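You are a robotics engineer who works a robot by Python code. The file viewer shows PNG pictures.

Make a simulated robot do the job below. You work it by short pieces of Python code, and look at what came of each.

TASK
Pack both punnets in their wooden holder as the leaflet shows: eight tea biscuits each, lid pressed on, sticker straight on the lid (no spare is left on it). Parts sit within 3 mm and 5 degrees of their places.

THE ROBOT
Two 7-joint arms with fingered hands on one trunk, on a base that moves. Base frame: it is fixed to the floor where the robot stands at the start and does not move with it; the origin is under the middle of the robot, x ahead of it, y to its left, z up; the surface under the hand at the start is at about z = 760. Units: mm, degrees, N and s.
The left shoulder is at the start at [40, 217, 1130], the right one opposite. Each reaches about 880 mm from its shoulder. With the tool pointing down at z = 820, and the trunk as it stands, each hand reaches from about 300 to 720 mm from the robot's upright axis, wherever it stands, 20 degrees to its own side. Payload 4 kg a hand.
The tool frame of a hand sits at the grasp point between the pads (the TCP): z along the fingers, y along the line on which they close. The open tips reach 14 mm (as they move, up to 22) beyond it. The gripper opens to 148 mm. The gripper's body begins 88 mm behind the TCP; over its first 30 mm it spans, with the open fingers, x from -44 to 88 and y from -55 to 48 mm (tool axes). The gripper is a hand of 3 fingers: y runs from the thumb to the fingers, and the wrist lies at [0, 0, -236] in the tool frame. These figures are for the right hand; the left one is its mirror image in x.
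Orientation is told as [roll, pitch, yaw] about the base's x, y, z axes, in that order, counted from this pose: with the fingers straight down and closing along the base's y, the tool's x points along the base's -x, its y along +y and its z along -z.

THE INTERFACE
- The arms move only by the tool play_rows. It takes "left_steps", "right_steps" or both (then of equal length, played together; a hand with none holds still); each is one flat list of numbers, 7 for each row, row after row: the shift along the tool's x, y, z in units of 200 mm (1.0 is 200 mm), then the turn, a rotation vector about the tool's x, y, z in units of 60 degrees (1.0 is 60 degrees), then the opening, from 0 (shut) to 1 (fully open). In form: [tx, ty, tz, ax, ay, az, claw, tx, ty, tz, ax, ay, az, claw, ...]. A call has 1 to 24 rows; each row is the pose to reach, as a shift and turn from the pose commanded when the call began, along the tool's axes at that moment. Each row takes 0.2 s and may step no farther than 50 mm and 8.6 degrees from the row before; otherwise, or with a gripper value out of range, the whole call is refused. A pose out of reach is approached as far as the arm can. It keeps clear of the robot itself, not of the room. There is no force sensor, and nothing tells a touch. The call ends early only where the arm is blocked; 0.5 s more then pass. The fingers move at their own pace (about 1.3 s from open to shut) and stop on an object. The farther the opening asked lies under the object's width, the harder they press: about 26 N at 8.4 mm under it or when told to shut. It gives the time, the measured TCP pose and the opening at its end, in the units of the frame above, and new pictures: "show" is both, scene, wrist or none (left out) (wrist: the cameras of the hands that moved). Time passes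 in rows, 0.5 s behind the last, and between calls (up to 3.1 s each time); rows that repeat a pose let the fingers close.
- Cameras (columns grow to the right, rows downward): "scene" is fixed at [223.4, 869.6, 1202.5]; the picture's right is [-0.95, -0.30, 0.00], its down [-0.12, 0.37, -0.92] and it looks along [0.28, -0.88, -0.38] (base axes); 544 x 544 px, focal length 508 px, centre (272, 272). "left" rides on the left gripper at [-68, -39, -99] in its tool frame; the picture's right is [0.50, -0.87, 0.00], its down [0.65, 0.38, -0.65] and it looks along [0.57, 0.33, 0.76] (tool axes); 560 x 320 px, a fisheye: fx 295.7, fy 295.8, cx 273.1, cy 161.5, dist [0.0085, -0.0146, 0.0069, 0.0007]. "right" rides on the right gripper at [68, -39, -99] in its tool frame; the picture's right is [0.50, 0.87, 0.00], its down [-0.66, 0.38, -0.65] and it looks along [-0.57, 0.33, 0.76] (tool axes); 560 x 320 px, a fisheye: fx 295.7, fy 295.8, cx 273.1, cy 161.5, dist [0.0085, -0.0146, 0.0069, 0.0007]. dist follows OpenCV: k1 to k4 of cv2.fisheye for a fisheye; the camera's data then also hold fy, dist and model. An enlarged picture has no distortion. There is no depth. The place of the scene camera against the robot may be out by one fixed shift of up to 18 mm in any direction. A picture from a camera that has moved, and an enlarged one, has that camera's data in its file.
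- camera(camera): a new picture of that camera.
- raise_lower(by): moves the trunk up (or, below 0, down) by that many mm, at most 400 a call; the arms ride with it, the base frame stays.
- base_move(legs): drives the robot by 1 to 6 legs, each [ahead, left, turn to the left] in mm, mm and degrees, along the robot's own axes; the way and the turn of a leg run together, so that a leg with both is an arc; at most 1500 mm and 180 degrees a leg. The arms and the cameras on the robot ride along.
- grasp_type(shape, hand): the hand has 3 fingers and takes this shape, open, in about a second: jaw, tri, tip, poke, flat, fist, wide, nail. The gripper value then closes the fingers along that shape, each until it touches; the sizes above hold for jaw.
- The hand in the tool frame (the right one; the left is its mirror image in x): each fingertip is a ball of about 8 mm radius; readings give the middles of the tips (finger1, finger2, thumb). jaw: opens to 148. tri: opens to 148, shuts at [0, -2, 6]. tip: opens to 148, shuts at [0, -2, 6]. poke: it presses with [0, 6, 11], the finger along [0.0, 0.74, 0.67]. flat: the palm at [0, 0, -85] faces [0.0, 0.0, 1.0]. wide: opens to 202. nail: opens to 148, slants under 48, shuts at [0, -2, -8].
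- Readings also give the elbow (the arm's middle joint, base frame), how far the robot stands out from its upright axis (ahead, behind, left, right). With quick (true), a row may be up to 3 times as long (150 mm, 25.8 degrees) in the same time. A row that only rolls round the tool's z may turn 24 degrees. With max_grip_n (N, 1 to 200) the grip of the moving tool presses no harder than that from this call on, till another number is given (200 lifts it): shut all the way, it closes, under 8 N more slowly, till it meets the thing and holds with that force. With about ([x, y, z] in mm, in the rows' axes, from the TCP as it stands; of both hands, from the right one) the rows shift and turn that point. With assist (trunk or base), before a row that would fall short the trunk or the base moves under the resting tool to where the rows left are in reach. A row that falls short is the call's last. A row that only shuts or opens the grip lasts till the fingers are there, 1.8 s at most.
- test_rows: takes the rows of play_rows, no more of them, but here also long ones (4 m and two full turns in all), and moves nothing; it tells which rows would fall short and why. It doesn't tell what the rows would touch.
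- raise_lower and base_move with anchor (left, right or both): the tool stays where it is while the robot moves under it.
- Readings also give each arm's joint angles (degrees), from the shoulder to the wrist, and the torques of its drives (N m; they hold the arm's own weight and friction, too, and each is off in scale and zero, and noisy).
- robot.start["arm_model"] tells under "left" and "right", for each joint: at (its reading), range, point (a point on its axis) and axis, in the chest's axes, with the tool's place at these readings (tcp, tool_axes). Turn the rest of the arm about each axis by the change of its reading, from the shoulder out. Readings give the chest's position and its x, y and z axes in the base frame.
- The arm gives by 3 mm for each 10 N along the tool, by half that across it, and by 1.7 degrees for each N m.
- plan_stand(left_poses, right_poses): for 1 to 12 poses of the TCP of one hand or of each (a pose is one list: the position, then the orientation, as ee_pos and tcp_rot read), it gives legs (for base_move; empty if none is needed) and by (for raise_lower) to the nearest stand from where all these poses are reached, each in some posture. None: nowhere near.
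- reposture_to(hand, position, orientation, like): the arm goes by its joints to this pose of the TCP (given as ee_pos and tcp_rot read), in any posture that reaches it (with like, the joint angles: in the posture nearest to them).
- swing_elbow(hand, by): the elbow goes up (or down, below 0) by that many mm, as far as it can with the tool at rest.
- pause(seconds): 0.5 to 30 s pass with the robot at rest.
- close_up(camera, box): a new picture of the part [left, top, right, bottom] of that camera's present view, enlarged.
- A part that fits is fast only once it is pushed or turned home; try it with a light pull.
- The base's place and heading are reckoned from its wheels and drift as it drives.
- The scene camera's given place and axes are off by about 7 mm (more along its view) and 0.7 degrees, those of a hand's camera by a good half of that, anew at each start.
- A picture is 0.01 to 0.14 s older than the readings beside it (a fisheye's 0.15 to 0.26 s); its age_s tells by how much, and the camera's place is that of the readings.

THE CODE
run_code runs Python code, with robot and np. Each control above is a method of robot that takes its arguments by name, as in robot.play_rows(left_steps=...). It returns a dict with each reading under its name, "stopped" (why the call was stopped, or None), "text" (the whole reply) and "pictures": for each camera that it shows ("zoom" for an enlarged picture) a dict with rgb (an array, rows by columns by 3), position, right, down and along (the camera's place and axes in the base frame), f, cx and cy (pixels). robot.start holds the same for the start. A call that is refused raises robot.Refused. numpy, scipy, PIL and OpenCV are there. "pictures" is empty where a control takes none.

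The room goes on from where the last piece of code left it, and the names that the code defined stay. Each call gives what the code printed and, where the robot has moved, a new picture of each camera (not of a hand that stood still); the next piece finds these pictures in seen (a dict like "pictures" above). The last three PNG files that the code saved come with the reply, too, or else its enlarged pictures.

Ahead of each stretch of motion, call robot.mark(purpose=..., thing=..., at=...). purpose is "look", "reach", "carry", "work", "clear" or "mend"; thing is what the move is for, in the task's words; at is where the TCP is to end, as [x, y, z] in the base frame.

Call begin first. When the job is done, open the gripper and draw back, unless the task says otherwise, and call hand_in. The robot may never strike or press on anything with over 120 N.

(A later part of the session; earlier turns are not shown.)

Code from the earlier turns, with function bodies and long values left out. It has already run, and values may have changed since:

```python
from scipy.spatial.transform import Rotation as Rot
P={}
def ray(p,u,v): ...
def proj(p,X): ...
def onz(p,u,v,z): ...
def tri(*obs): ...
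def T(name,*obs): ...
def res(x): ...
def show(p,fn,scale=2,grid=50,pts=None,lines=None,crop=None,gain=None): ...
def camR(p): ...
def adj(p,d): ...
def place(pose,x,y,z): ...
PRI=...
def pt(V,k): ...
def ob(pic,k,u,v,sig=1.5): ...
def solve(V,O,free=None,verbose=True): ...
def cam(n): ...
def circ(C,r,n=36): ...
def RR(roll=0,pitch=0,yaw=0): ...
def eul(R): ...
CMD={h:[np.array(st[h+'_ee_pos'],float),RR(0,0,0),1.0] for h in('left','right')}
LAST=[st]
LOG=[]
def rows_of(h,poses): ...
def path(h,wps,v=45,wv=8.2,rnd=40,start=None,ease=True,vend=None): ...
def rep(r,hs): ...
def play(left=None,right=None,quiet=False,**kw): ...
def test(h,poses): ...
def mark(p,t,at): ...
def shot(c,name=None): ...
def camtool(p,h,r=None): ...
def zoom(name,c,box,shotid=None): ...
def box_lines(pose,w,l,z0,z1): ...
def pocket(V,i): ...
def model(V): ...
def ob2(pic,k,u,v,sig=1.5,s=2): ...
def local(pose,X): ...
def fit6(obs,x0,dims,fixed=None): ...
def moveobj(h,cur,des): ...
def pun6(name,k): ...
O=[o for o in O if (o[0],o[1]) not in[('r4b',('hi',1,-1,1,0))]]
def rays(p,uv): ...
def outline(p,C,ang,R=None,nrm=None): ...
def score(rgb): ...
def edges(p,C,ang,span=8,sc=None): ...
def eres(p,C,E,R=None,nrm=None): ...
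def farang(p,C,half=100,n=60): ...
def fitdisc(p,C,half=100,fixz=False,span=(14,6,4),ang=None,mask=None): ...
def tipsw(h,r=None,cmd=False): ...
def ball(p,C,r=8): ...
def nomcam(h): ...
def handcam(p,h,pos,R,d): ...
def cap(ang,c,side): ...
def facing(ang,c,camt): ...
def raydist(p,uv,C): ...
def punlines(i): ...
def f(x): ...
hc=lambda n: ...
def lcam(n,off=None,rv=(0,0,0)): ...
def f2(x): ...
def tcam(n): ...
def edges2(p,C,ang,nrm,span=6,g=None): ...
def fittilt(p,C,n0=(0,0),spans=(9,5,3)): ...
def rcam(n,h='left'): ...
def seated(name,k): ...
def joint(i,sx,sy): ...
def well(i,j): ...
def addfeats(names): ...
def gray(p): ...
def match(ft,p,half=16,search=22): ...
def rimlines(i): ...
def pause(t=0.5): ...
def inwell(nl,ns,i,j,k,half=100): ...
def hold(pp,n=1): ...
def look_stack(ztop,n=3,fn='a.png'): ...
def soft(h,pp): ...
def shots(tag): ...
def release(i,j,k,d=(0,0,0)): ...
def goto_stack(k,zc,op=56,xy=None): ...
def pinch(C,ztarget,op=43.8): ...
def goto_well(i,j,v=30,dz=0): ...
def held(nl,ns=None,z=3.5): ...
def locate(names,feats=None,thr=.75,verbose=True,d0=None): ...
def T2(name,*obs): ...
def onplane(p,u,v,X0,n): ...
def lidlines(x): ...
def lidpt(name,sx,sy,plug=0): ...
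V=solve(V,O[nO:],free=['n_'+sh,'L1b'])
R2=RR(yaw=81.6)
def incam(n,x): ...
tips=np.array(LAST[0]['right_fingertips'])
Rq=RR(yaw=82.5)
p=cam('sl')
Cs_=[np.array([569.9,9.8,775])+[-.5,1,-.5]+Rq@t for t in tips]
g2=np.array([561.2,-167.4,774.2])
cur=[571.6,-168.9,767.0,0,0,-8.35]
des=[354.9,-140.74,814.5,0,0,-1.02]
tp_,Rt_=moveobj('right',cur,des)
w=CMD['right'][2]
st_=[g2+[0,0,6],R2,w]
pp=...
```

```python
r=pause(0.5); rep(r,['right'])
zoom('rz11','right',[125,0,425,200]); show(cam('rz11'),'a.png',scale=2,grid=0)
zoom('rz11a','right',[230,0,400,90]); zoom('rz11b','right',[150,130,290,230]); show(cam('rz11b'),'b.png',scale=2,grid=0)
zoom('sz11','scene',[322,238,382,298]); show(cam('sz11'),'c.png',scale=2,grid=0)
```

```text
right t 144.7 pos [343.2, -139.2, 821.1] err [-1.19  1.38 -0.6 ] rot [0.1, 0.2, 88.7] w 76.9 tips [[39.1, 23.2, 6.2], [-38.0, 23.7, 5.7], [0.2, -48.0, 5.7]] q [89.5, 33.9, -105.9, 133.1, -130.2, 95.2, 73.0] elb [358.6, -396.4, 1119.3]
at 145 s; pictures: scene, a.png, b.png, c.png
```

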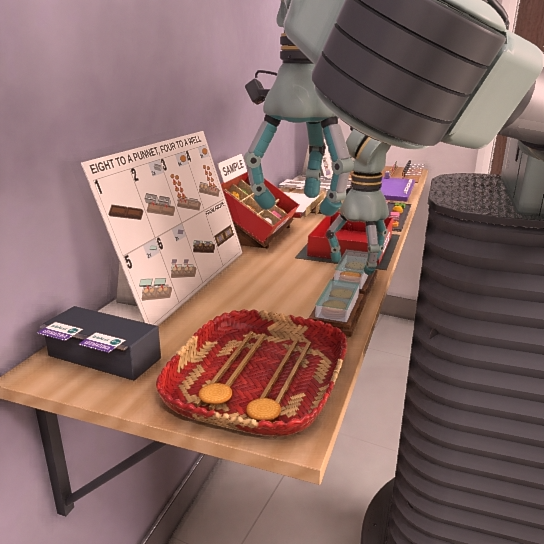

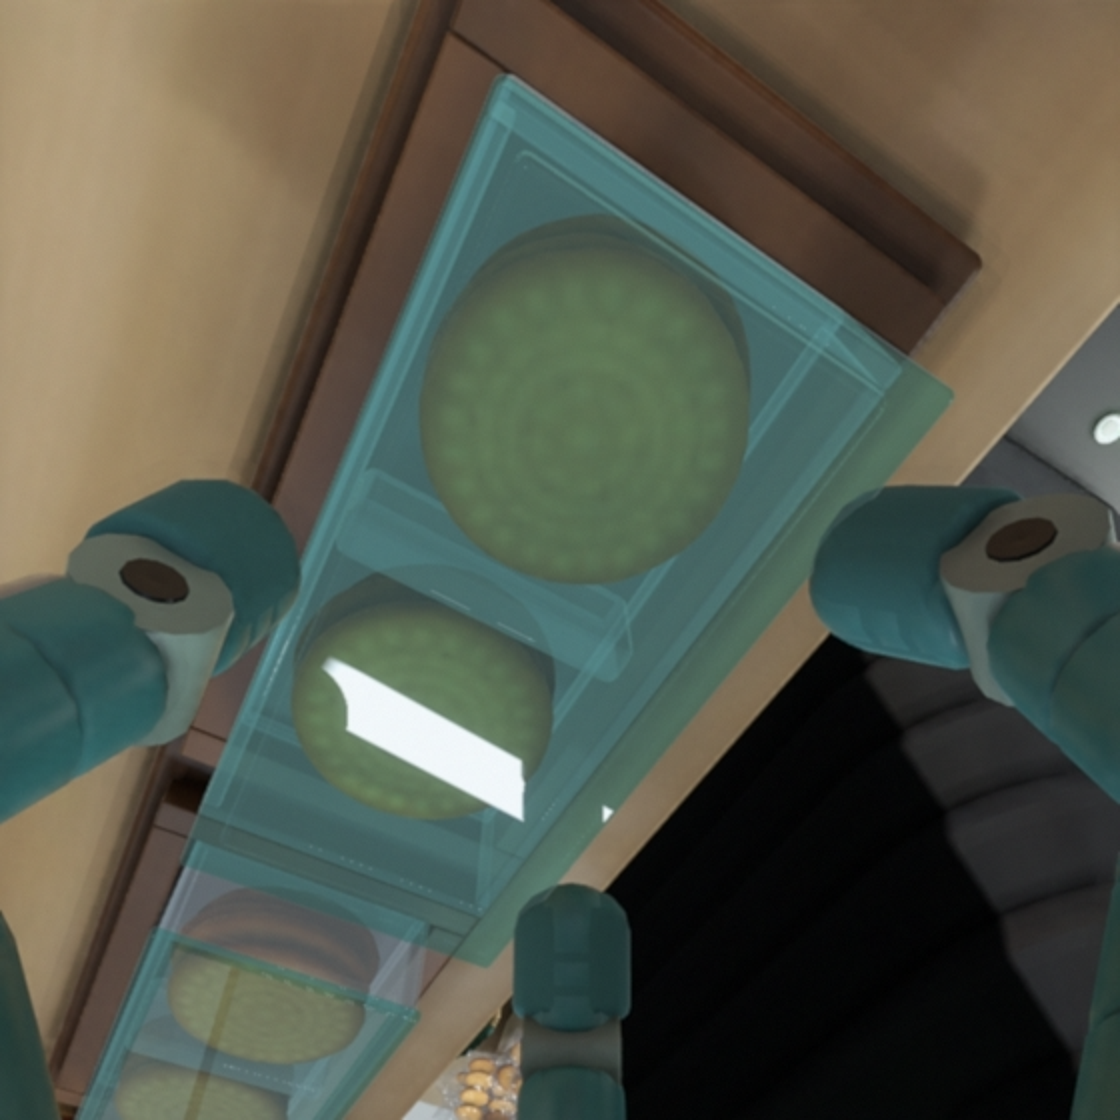

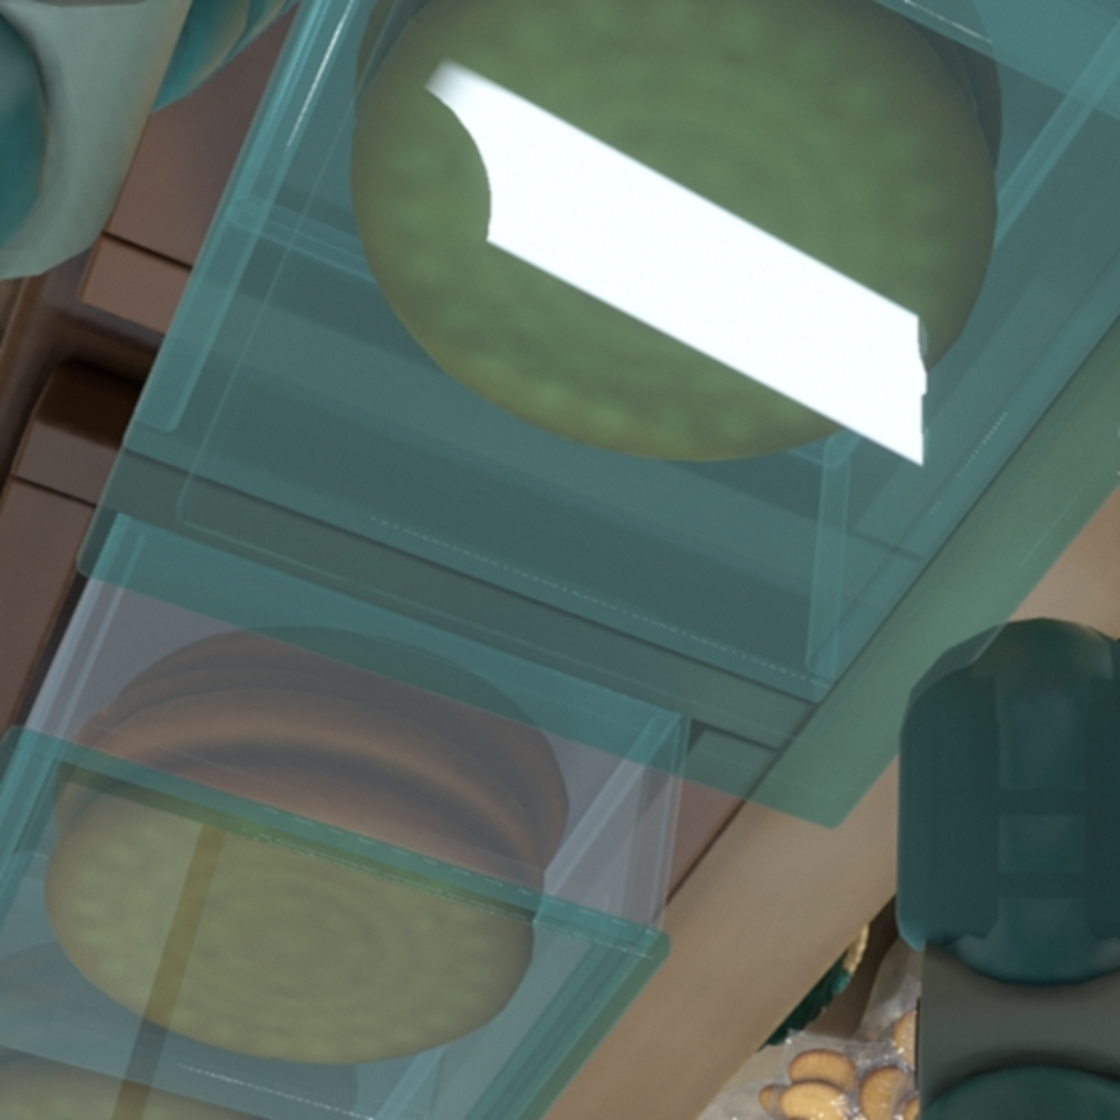

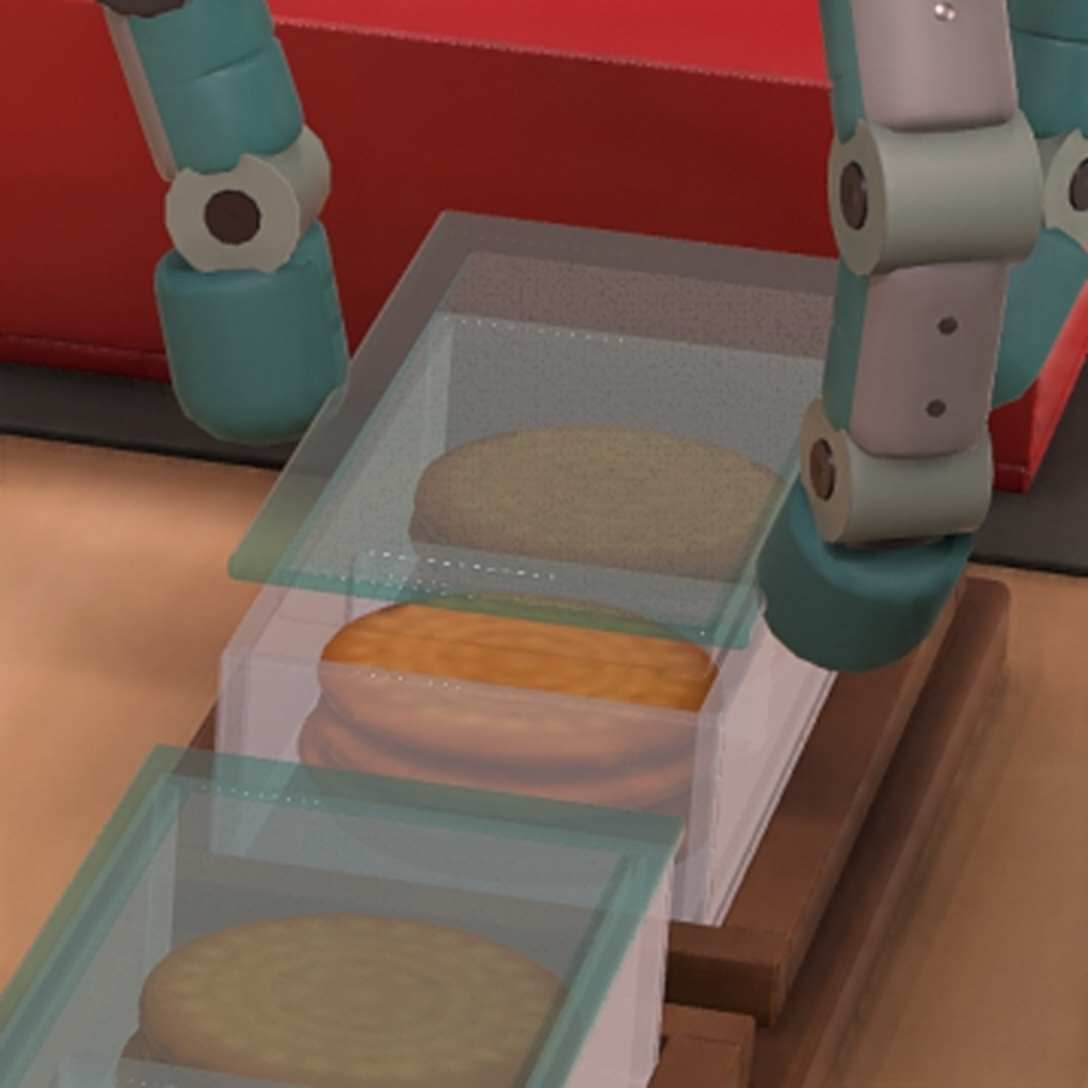

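```python
V['L2']=np.array([354.9,-140.7,814.5,0,0,-1.0])
nO=len(O); sh=P['rz11']['shot']; print(sh,P['rz11b']['shot'])
for n,k,u,v in [('rz11',seated('w2',(-1,-1,1)),903,369),('rz11',seated('w2',(-1,-1,0)),843,315),('rz11',lidpt('L2',-1,-1),954,395),
 ('rz11b',seated('w2',(1,1,1)),125,444),('rz11b',seated('w2',(-1,1,1)),818,703),('rz11b',lidpt('L2',1,1),76,573),('rz11b',lidpt('L2',-1,1),835,830),
 ('rz11',seated('w2',(1,-1,0)),511,74),('rz11',lidpt('L2',1,-1),501,70),('rz11b',joint(-1,1,1),103,231),('rz11b',('ho',-1,1,1,1),79,300),('rz11',joint(-1,1,-1),450,30),('rz11b',joint(1,1,-1),12,477),('rz11b',joint(1,-1,-1),782,750),
 ('rz11',('hb',-1,-1,1),982,261),('rz11',('ho',-1,-1,-1,1),946,302),
 ('sz11',seated('w2',(1,1,1)),221,652),('sz11',seated('w2',(-1,1,1)),722,715),('sz11',seated('w2',(1,-1,1)),434,313),('sz11',lidpt('L2',1,1),228,561),('sz11',lidpt('L2',-1,1),749,631),('sz11',lidpt('L2',1,-1),443,209)]:
    ob2(n,k,u,v,sig=2 if n[0]=='s' else 1.5)
PRI['n_'+sh]=(np.zeros(6),np.array([2.5,2.5,2.5,.3,.3,.3]))
PRI['w2']=(V['w2'].copy(),np.array([.7,.7,.1,.01,.01,.4]))
V=solve(V,O[nO:],free=['n_'+sh,'L2','w2'])
show(cam('rz11'),'a.png',scale=2,grid=0,lines=rimlines(-1)+lidlines(V['L2'])[:1])
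```

```text
tr144.7 tr144.7
cost 16.46640493393848 22
w2 [ 354.73 -140.53  771.32    0.     -0.     -1.43] +- [0.17 0.21 0.1  0.01 0.01 0.15]
L2 [ 353.91 -141.02  814.41   -0.53   -0.15   -0.97] +- [0.19 0.25 0.26 0.25 0.36 0.14]
n_tr144.7 [-0.48  1.71  1.97  0.12  0.16  0.21] +- [0.55 0.58 0.21 0.18 0.17 0.12]
  big ('rz11', ('hb', -1, -1, 1)) [1.28 5.05]
  big ('sz11', ('fn', <function seated.<locals>.f at 0x7f5fca4c9260>, 'w2', (-1, 1, 1))) [-1.2   4.97]
at 145 s; pictures: a.png
```

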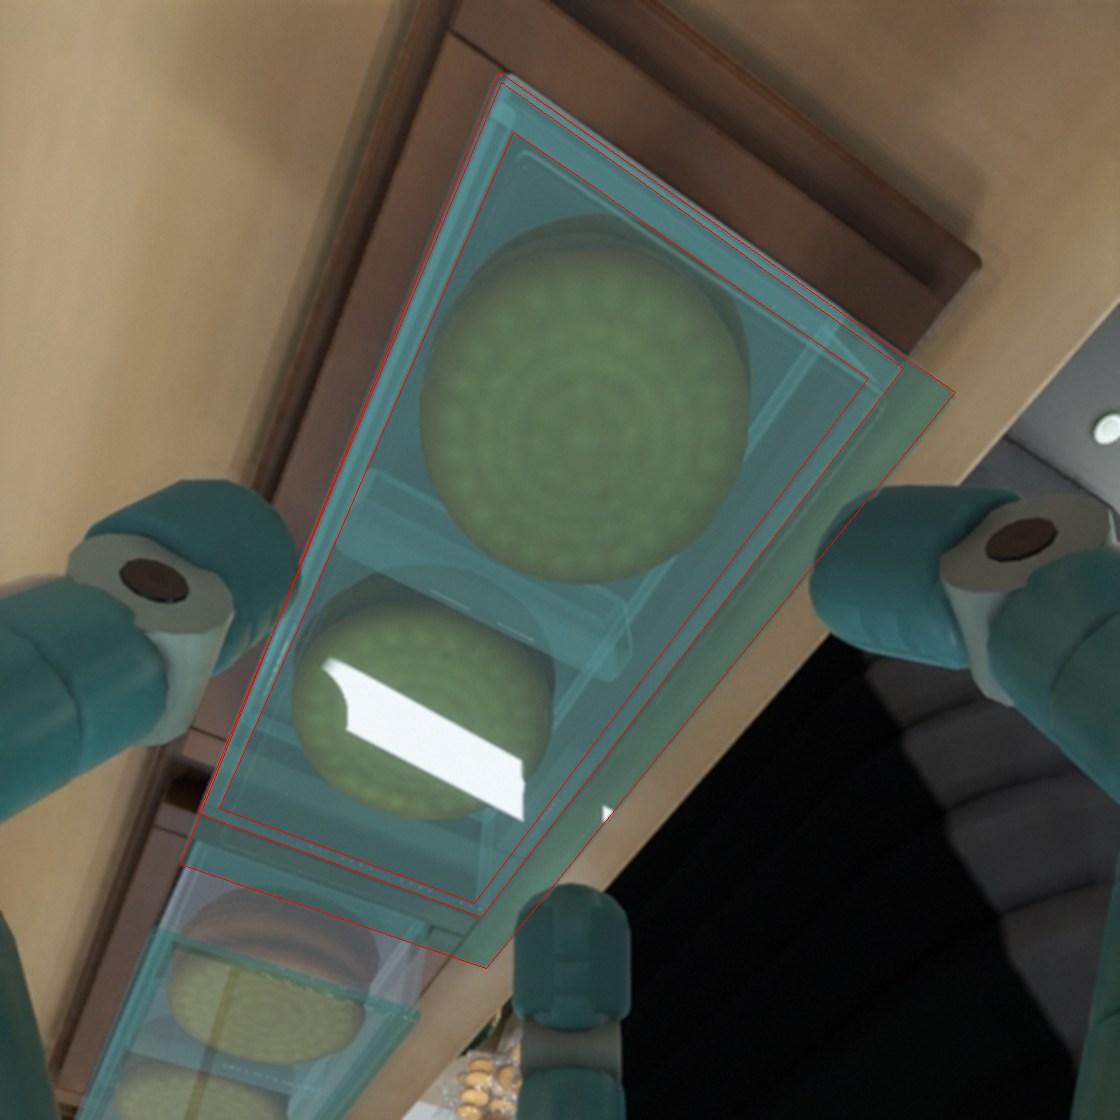

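```python
cur=V['L2'].copy(); cur[3:5]*=0.5
des=[354.8,-140.75,804.9,0,0,-1.38]
tp_,Rt_=moveobj('right',cur,des); print(tp_,eul(Rt_))
w=CMD['right'][2]
pp=[(tp_+[0,0,z],Rt_,w) for z in (8.5,6.8,4.8,2.8,1.2,0,0)]
mark('carry','lid 2 onto the second punnet',tp_)
play(right=pp)
zoom('rz12','right',[125,0,425,200]); show(cam('rz12'),'a.png',scale=2,grid=0)
zoom('sz12','scene',[322,238,382,298]); show(cam('sz12'),'c.png',scale=2,grid=0)
```

```text
[ 345.29 -140.27  812.2 ] [ 0.08 -0.27 88.52]
right t 146.6 pos [345.0, -138.1, 810.9] err [-0.29  2.17 -1.3 ] rot [0.3, -0.3, 88.2] w 77.0 tips [[39.1, 23.2, 6.2], [-38.0, 23.7, 5.7], [0.2, -48.0, 5.7]] q [88.0, 34.2, -106.2, 132.3, -131.3, 94.2, 73.2] elb [358.1, -400.3, 1111.2]
at 147 s; pictures: scene, right, a.png, c.png
```

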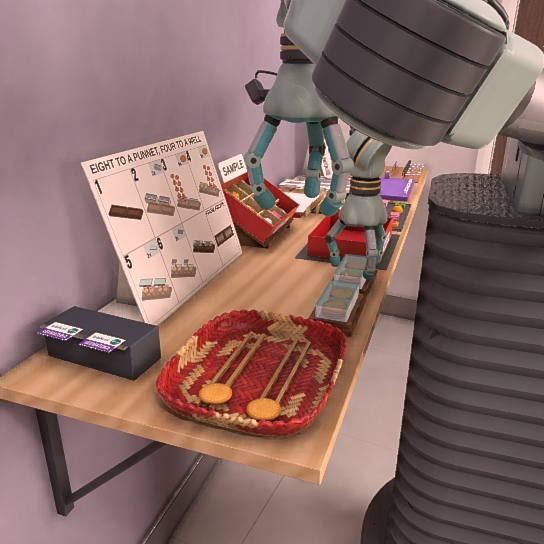

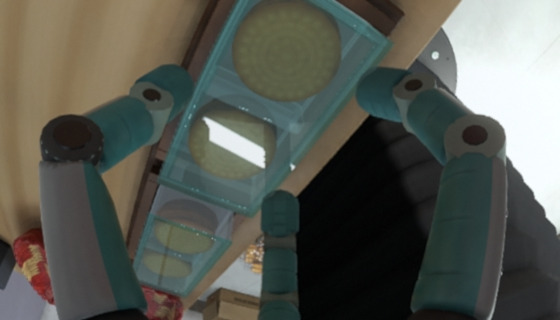

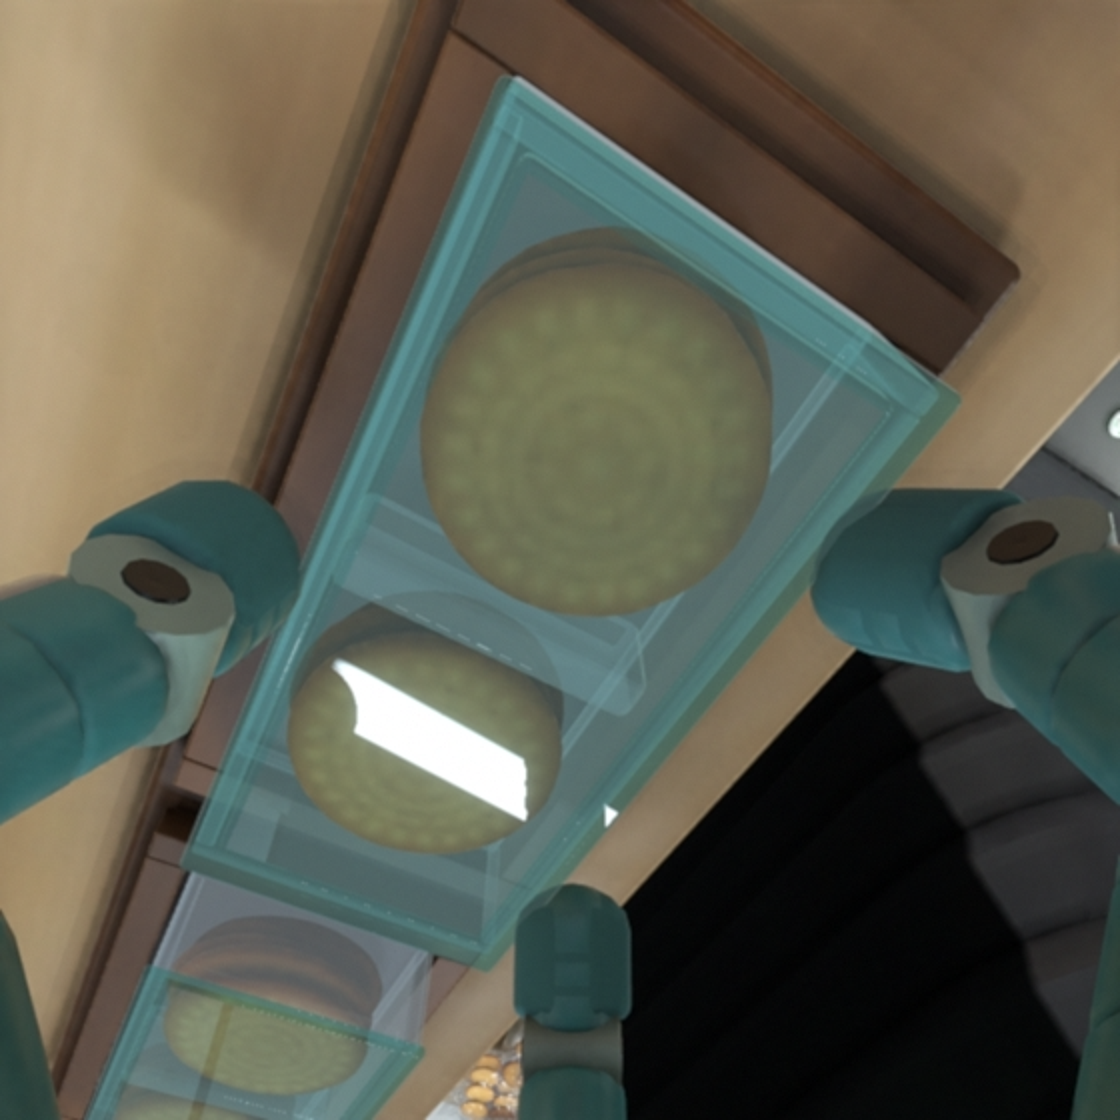

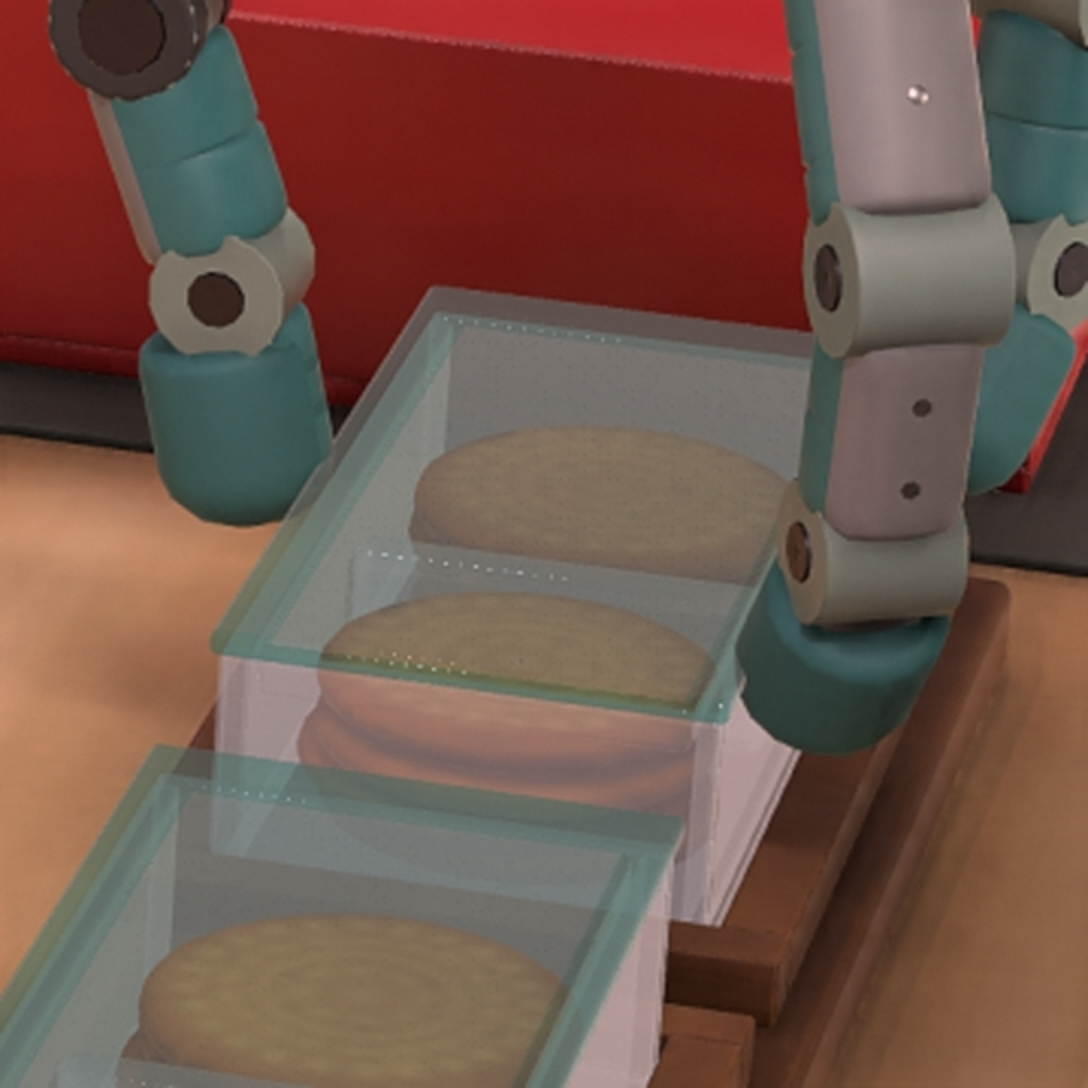

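```python
G2=[CMD['right'][0].copy(),CMD['right'][1].copy()]
p0=G2[0]; Rg=G2[1]; c=np.array([354.9,-140.9,0.])
Rv=RR(yaw=88.6)
pp=[(p0,Rg,90/148),(p0+[0,0,5],Rg,92/148),(p0+[1,0,15],Rv,92/148),(c+[-5,0,830],Rv,66/148),(c+[-1,0,829],Rv,44/148),(c+[0,0,827],Rv,26/148),(c+[0,0,824],Rv,26/148)]
pp+=[(c+[0,0,z],Rv,26/148) for z in (821,818,815,812.5,811.5,811.5)]
mark('work','press lid 2 home',c+[0,0,811.5])
r=play(right=pp,max_grip_n=30)
zoom('sz13','scene',[322,238,382,298]); show(cam('sz13'),'c.png',scale=2,grid=0)
```

```text
right t 150.5 pos [353.8, -138.6, 818.7] err [-1.1  2.3  7.2] rot [-0.3, 0.0, 88.3] w 26.0 tips [[15.2, 9.1, 3.5], [-15.4, 8.7, 3.7], [-0.5, -18.1, 4.1]] q [89.0, 34.2, -105.6, 130.7, -130.0, 94.6, 71.1] elb [357.2, -398.0, 1116.0]
at 150 s; pictures: scene, right, c.png
```

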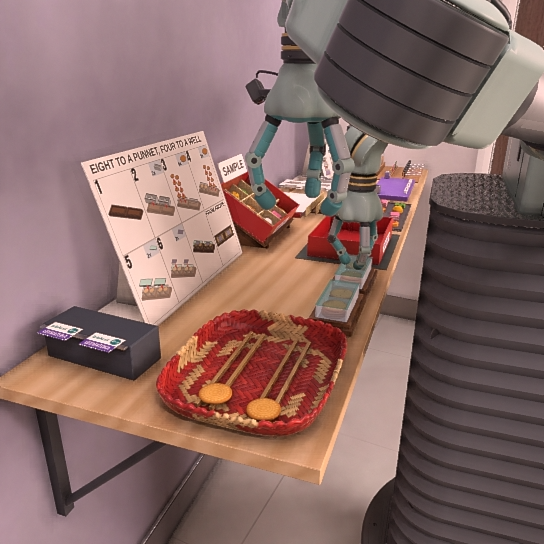

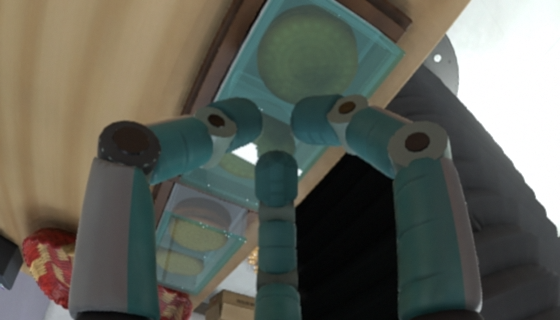

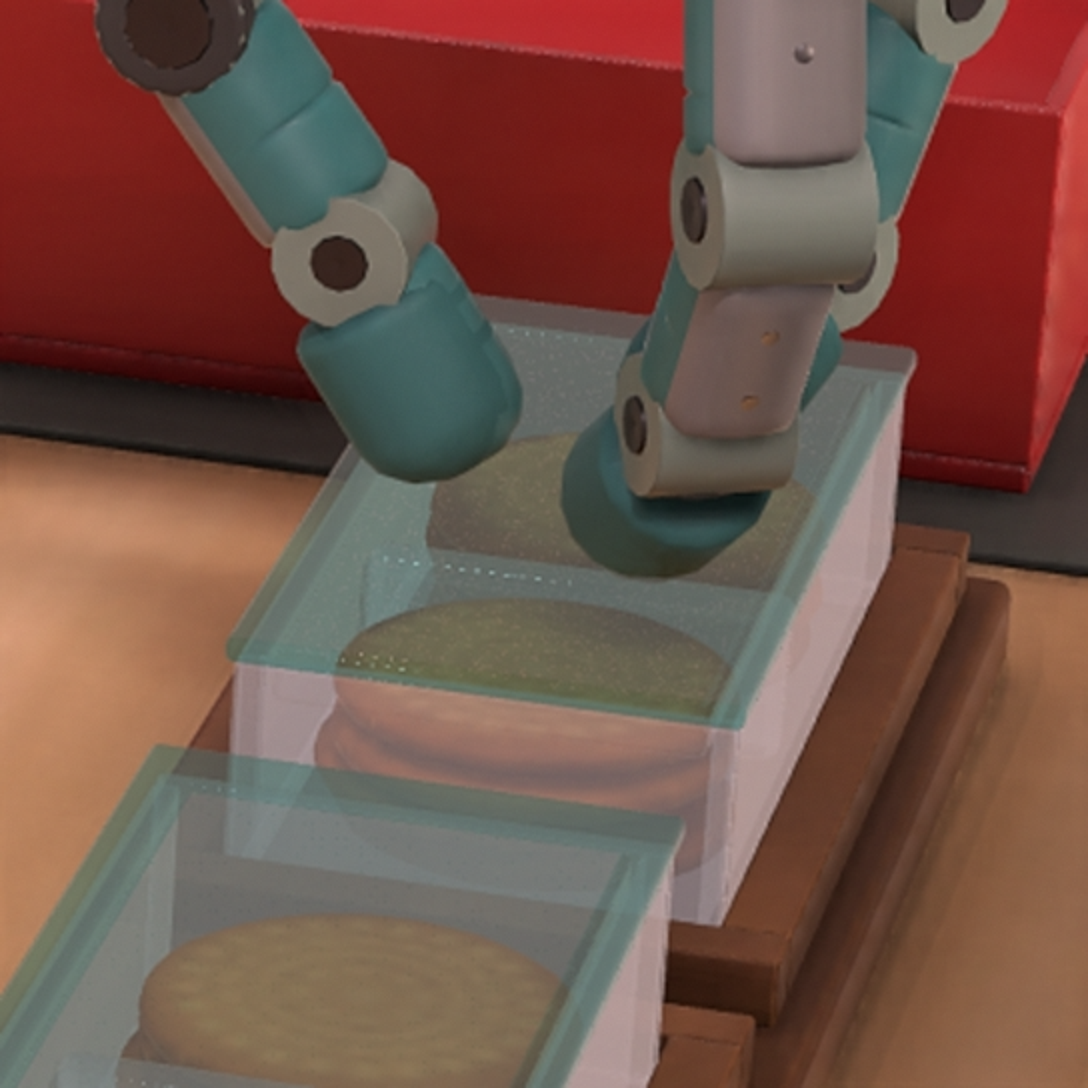

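```python
print(pocket(V,-1),pocket(V,1))
g=np.array([344.0,-140.2,810.5]); Rv=RR(yaw=88.7)
pp=[(c+[0,0,818],Rv,26/148),(c+[0,0,825],Rv,26/148),(c+[-3,0,828],Rv,48/148),(c+[-7,0,828],Rv,70/148),(g+[0,0,16],Rv,92/148),(g+[0,0,9],Rv,92/148),(g+[0,0,2],Rv,92/148),(g,Rv,92/148)]
mark('work','check lid 2 with a light pull',g)
play(right=pp,quiet=True)
pp=[(g,Rv,76.5/148)]*3+[(g+[0,0,z],Rv,76.5/148) for z in (1.5,3,3.5,3.5)]
play(right=pp,max_grip_n=5)
zoom('sz14','scene',[322,238,382,298]); show(cam('sz14'),'c.png',scale=2,grid=0)
```

```text
[ 354.   -139.8    -1.21] [357.11   7.57  -1.21]
right t 155.0 pos [342.9, -138.3, 812.9] err [-1.1  1.9 -1.1] rot [0.0, -0.2, 88.7] w 76.5 tips [[38.9, 24.7, 6.5], [-39.9, 23.6, 6.2], [0.1, -48.0, 5.7]] q [87.9, 34.1, -105.9, 132.6, -131.8, 95.0, 72.7] elb [359.3, -398.4, 1110.2]
at 155 s; pictures: scene, right, c.png
```

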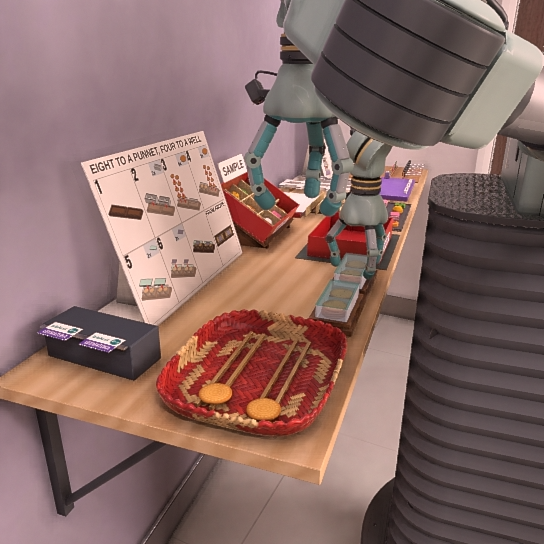

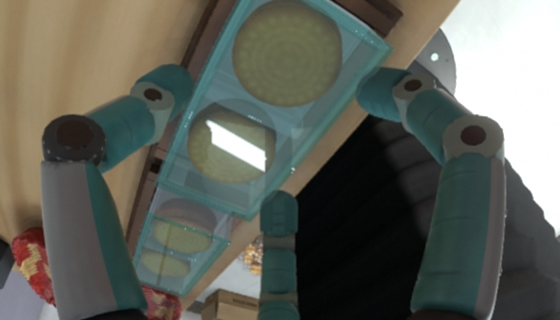

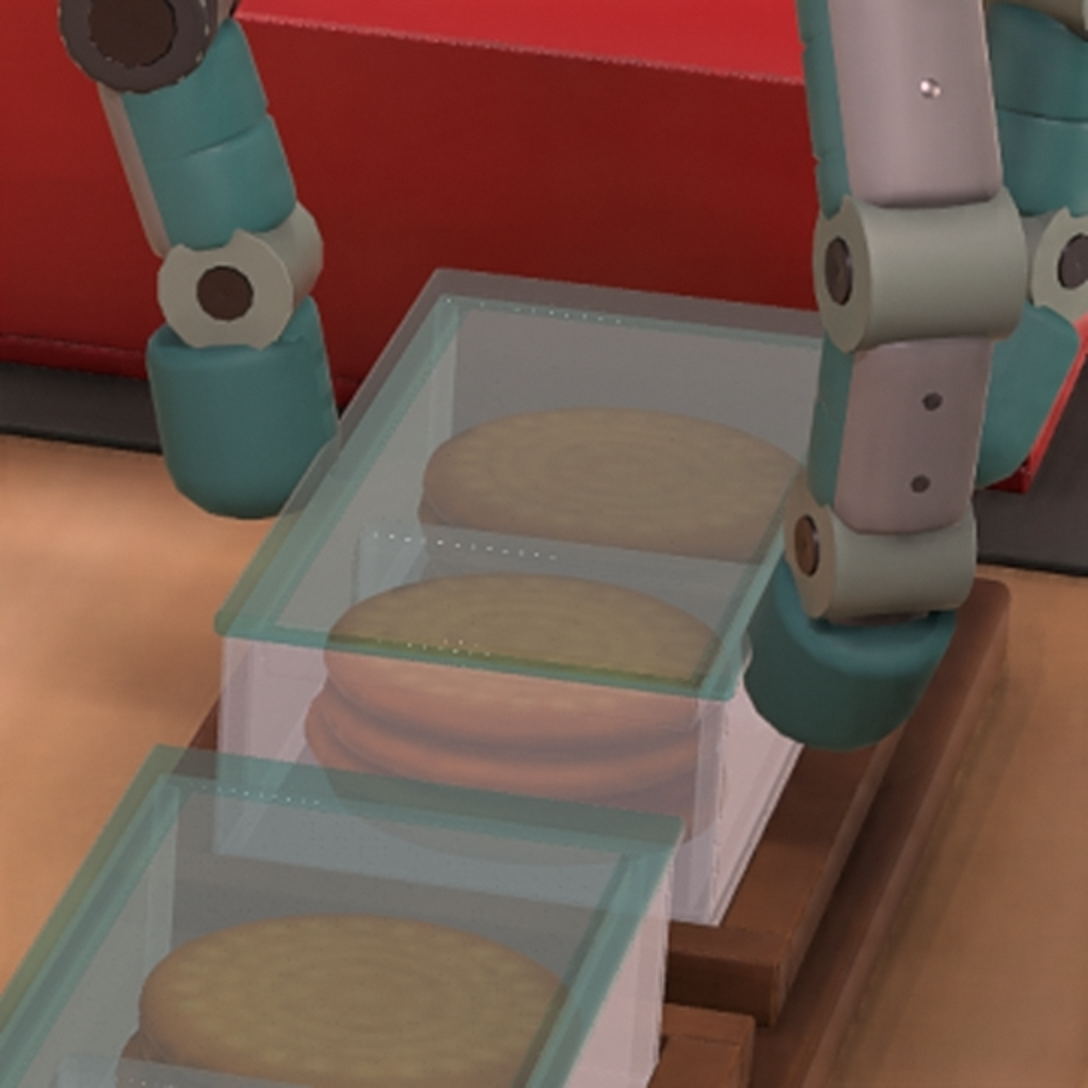

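```python
am=robot.start['arm_model']
import json
print(json.dumps(am['left']))
print(json.dumps(am['right']))
r=LAST[0]; print({k:v for k,v in r.items() if k not in('pictures','text')})
zoom('sk1','scene',[30,295,165,385]); show(cam('sk1'),'a.png',scale=2,grid=0)
zoom('sk2','scene',[70,322,135,360]); show(cam('sk2'),'b.png',scale=2,grid=0)
shot('left','lk0'); show(cam('lk0'),'c.png',scale=2,grid=0)
```

```text
{"at": [110.57, 60.04, -81.73, 124.04, -114.41, 131.93, -70.27], "range": [[-66.0, 170.0], [-23.0, 147.0], [-147.0, 147.0], [2.0, 144.0], [-164.0, 164.0], [-164.0, 164.0], [-172.0, 172.0]], "point": [[35.3, 161.3, -3.1], [35.3, 231.4, -4.0], [86.4, 326.6, 14.2], [228.3, 534.0, 70.0], [284.6, 468.2, 106.2], [352.7, 299.9, 158.4], [353.1, 298.5, 103.4]], "axis": [[-0.0001, -0.9999, 0.0132], [-0.3553, 0.0123, 0.9347], [-0.4668, -0.8686, -0.166], [0.4681, -0.0835, -0.8797], [-0.3604, 0.8909, -0.2763], [0.2885, 0.8275, 0.4817], [-0.0079, 0.0252, 0.9997]], "slides": [false, false, false, false, false, false, false], "tcp": [354.5, 294.0, -77.2], "tool_axes": [[-1.0, -0.0001, -0.0079], [0.0001, 0.9997, -0.0252], [0.0079, -0.0252, -0.9997]]}
{"at": [106.44, 19.94, -84.19, 100.35, -115.2, 122.52, 130.19], "range": [[-66.0, 170.0], [-23.0, 147.0], [-147.0, 147.0], [2.0, 144.0], [-164.0, 164.0], [-164.0, 164.0], [-172.0, 172.0]], "point": [[35.3, -131.5, 0.8], [35.2, -201.7, 1.7], [133.9, -238.7, 31.8], [373.0, -296.8, 107.4], [412.8, -214.3, 128.0], [437.2, -28.6, 152.6], [437.6, -30.0, 97.6]], "axis": [[-0.0001, -0.9999, 0.0132], [0.287, -0.0126, -0.9578], [0.9004, -0.3376, 0.2743], [-0.3187, -0.0828, 0.9442], [0.1295, 0.983, 0.1299], [-0.5534, 0.6505, -0.5202], [0.0073, -0.0244, -0.9997]], "slides": [false, false, false, false, false, false, false], "tcp": [438.9, -34.4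, -83.0], "tool_axes": [[-1.0, 0.0025, -0.0073], [0.0027, 0.9997, -0.0244], [0.0073, -0.0244, -0.9997]]}
{'stopped': None, 't': 155.0, 'left_ee_pos': [365.4, 265.5, 1049.8], 'left_tcp_rot': [0.0, -0.1, -0.9], 'left_width': 65.7, 'left_shape': 'jaw', 'left_fingertips': [[-35.4, 19.8, 6.4], [34.6, 19.8, 5.6], [-0.1, -41.0, 6.5]], 'left_joint angles': [106.4, 60.2, -78.7, 124.8, -116.7, 132.5, -71.1], 'left_joint torques': [14.86, -2.63, 3.9, -1.19, 0.07, 0.09, -0.02], 'left_elbow': [237.1, 519.0, 1193.2], 'right_ee_pos': [342.9, -138.3, 812.9], 'right_tcp_rot': [0.0, -0.2, 88.7], 'right_width': 76.5, 'right_shape': 'jaw', 'right_fingertips': [[38.9, 24.7, 6.5], [-39.9, 23.6, 6.2], [0.1, -48.0, 5.7]], 'right_joint angles': [87.9, 34.1, -105.9, 132.6, -131.8, 95.0, 72.7], 'right_joint torques': [10.87, -0.51, 6.42, 0.75, -0.14, 0.05, 0.03], 'right_elbow': [359.3, -398.4, 1110.2], "right joints allow a turn about the tool's z of": [130.0, -270.0], 'trunk travel left (down, up)': [-300.0, 206.0], 'robot x, y, heading': [-2.7, 0.3, -0.4], 'stands out': [459.0, 276.0, 570.0, 482.0], 'chest position': [4.7, -16.0, 1132.5], 'chest axes': [[1.0, 0.0001, -0.004], [0.0, 0.9999, 0.0136], [0.004, -0.0136, 0.9999]]}
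at 155 s; pictures: a.png, b.png, c.png
```

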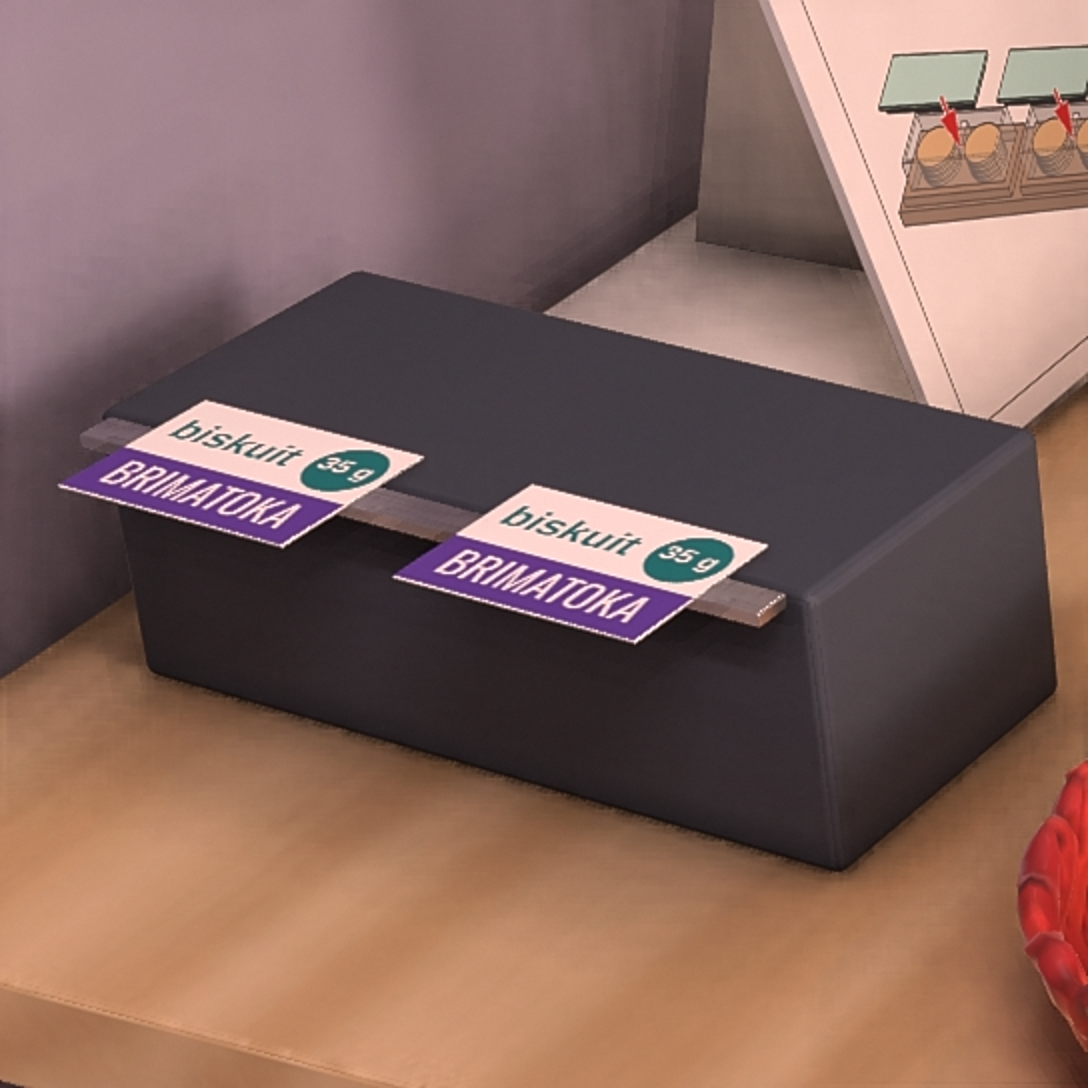

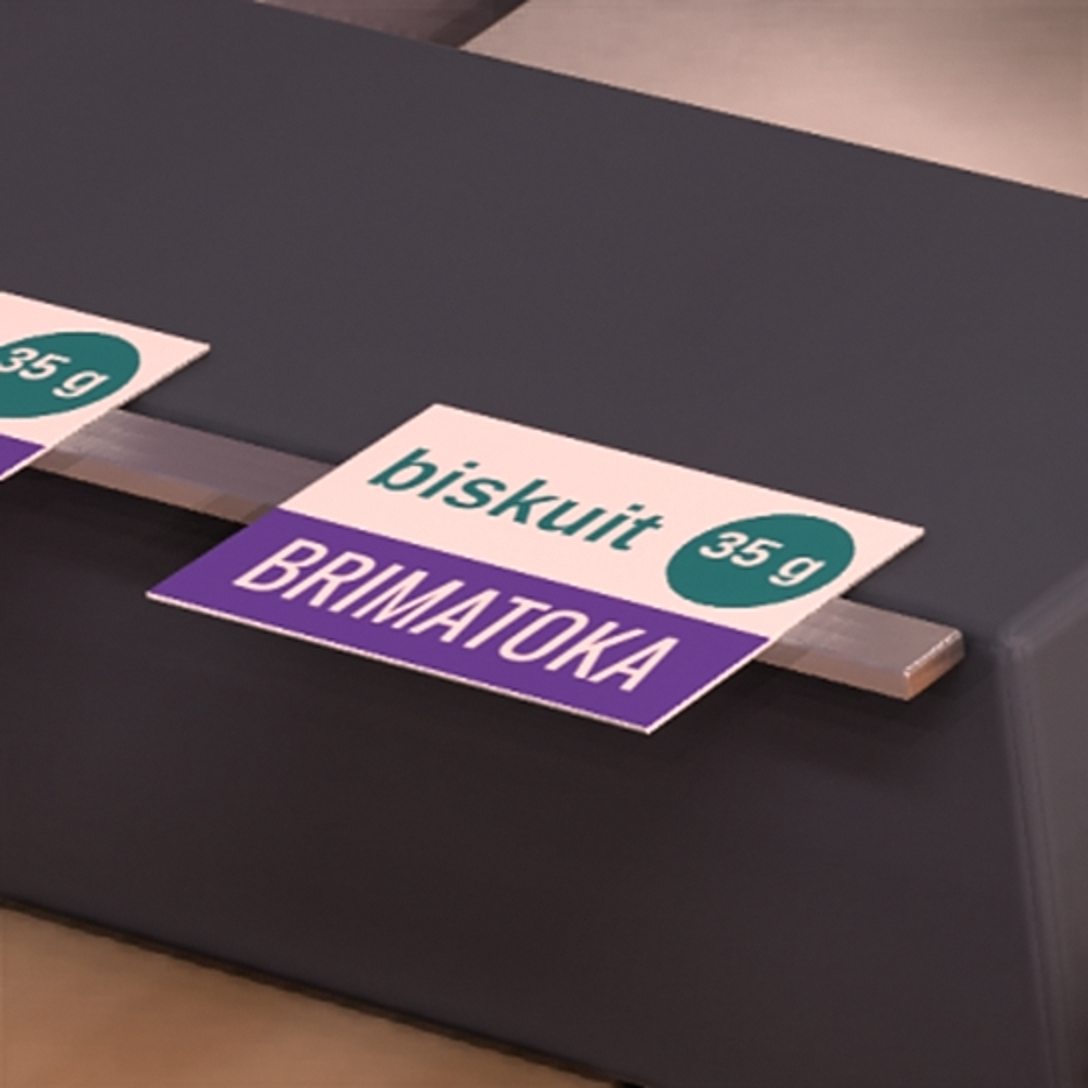

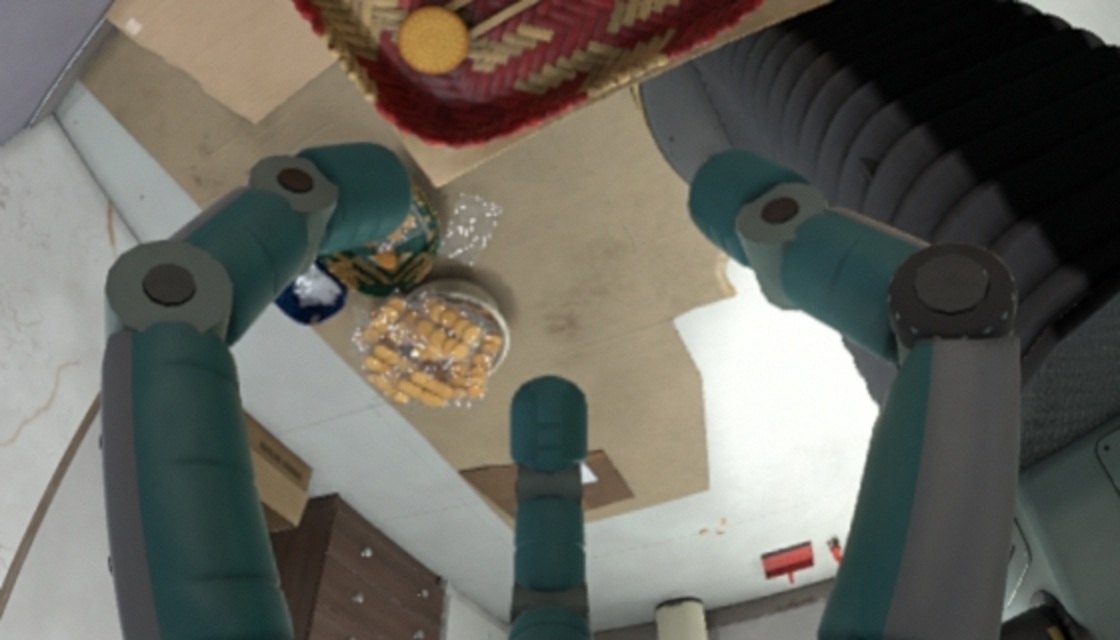

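```python
p=cam('sk1')
print('wall foot',onz(p,0,680/2,759.6),onz(p,135/2,590/2,759.6),onz(p,545/2,312/2,759.6),onz(p,697/2,210/2,759.6))
print('block',[onz(p,u/2,v/2,818.8) for u,v in[(357,270),(1035,428),(812,597),(100,412)]],onz(p,842/2,872/2,759.6),onz(p,150/2,672/2,759.6))
p=cam('lk0')
for nm_,u,v in [('bucket',450,300),('bucket r',505,330),('tin',420,200),('tin2',340,240),('blue',312,295),('wrap',470,225),('wrap2',500,205),('base disc',640,90),('base disc',680,190),('card',675,320),('card',708,487),('card2',600,450),('crumb',715,527),('wallfoot',110,20),('wallfoot',30,128)]:
    print(nm_,onz(p,u/2,v/2,0))
p=cam('sk2')
print([local(V['s1'],onz(p,u/2,v/2,819.3)) for u,v in[(435,404),(924,527),(650,730),(146,594)]])
print('strip',[local(V['s1'],onz(p,u/2,v/2,818.7)) for u,v in[(962,630),(905,672),(765,640)]])
def FK(h,q):
    m=am[h]; R=np.eye(3); t=np.zeros(3); pts=[]
    for a0,qi,pt_,ax in zip(m['at'],q,m['point'],m['axis']):
        pt_=np.array(pt_); ax=np.array(ax)/np.linalg.norm(ax); pts.append(R@pt_+t)
        Ri=Rot.from_rotvec(ax*np.radians(qi-a0)).as_matrix(); ti=pt_-Ri@pt_
        t=R@ti+t; R=R@Ri
    return R@np.array(m['tcp'])+t, R@np.array(m['tool_axes']).T, np.array(pts)
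r=LAST[0]; Cp=np.array(r['chest position']); CR=np.array(r['chest axes']).T
for h in('left','right'):
    p_,R_,pts=FK(h,r[h+'_joint angles']); print(h,CR@p_+Cp,r[h+'_ee_pos'],eul(CR@R_),(CR@pts.T).T+Cp)
```

```text
wall foot [790.4  312.42 759.6 ] [789.29 275.79 759.6 ] [786.75 142.39 759.6 ] [785.27  83.55 759.6 ]
block [array([757.05, 234.79, 818.8 ]), array([591.27, 248.7 , 818.8 ]), array([596.95, 316.53, 818.8 ]), array([763.6 , 301.85, 818.8 ])] [598.16 315.18 759.6 ] [764.66 300.42 759.6 ]
bucket [-232.34  901.22    0.  ]
bucket r [-386.68  837.51    0.  ]
tin [ 33.93 789.58   0.  ]
tin2 [  55.41 1021.91    0.  ]
blue [ -27.68 1205.94    0.  ]
wrap [-79.76 731.56   0.  ]
wrap2 [-71.93 644.62   0.  ]
base disc [ 12.26 257.05   0.  ]
base disc [-238.66  281.31    0.  ]
card [-582.62  441.57    0.  ]
card [-1390.74   632.3      0.  ]
card2 [-972.88  861.13    0.  ]
crumb [-1702.49   705.23     0.  ]
wallfoot [ 832.01 1108.41    0.  ]
wallfoot [ 851.18 1549.67    0.  ]
[array([ 27.  , -17.59, 819.3 ]), array([-26.58, -18.03, 819.3 ]), array([-27.19,  18.37, 819.3 ]), array([ 26.79,  18.54, 819.3 ])]
strip [array([-39.92,  -6.15, 818.7 ]), array([-39.9 ,   1.38, 818.7 ]), array([-25.71,   2.07, 818.7 ])]
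left [ 361.03  278.67 1046.32] [365.4, 265.5, 1049.8] [-0.81 -0.34 -0.94] [[  39.99  145.33 1131.45]
 [  39.99  215.43 1131.51]
 [  92.17  310.54 1146.95]
 [ 236.91  517.74 1195.78]
 [ 293.1   451.17 1230.72]
 [ 359.75  282.   1281.98]
 [ 360.03  281.2  1226.96]]
right [ 340.83 -128.77  814.95] [342.9, -138.3, 812.9] [-0.28  0.55 88.72] [[  40.   -147.49 1131.37]
 [  39.9  -217.7  1131.35]
 [ 130.61 -279.16 1128.04]
 [ 358.06 -398.53 1111.45]
 [ 371.98 -308.85 1087.4 ]
 [ 339.69 -126.4  1050.61]
 [ 339.98 -126.99  995.6 ]]
at 155 s; pictures: none, as the robot has not moved
```

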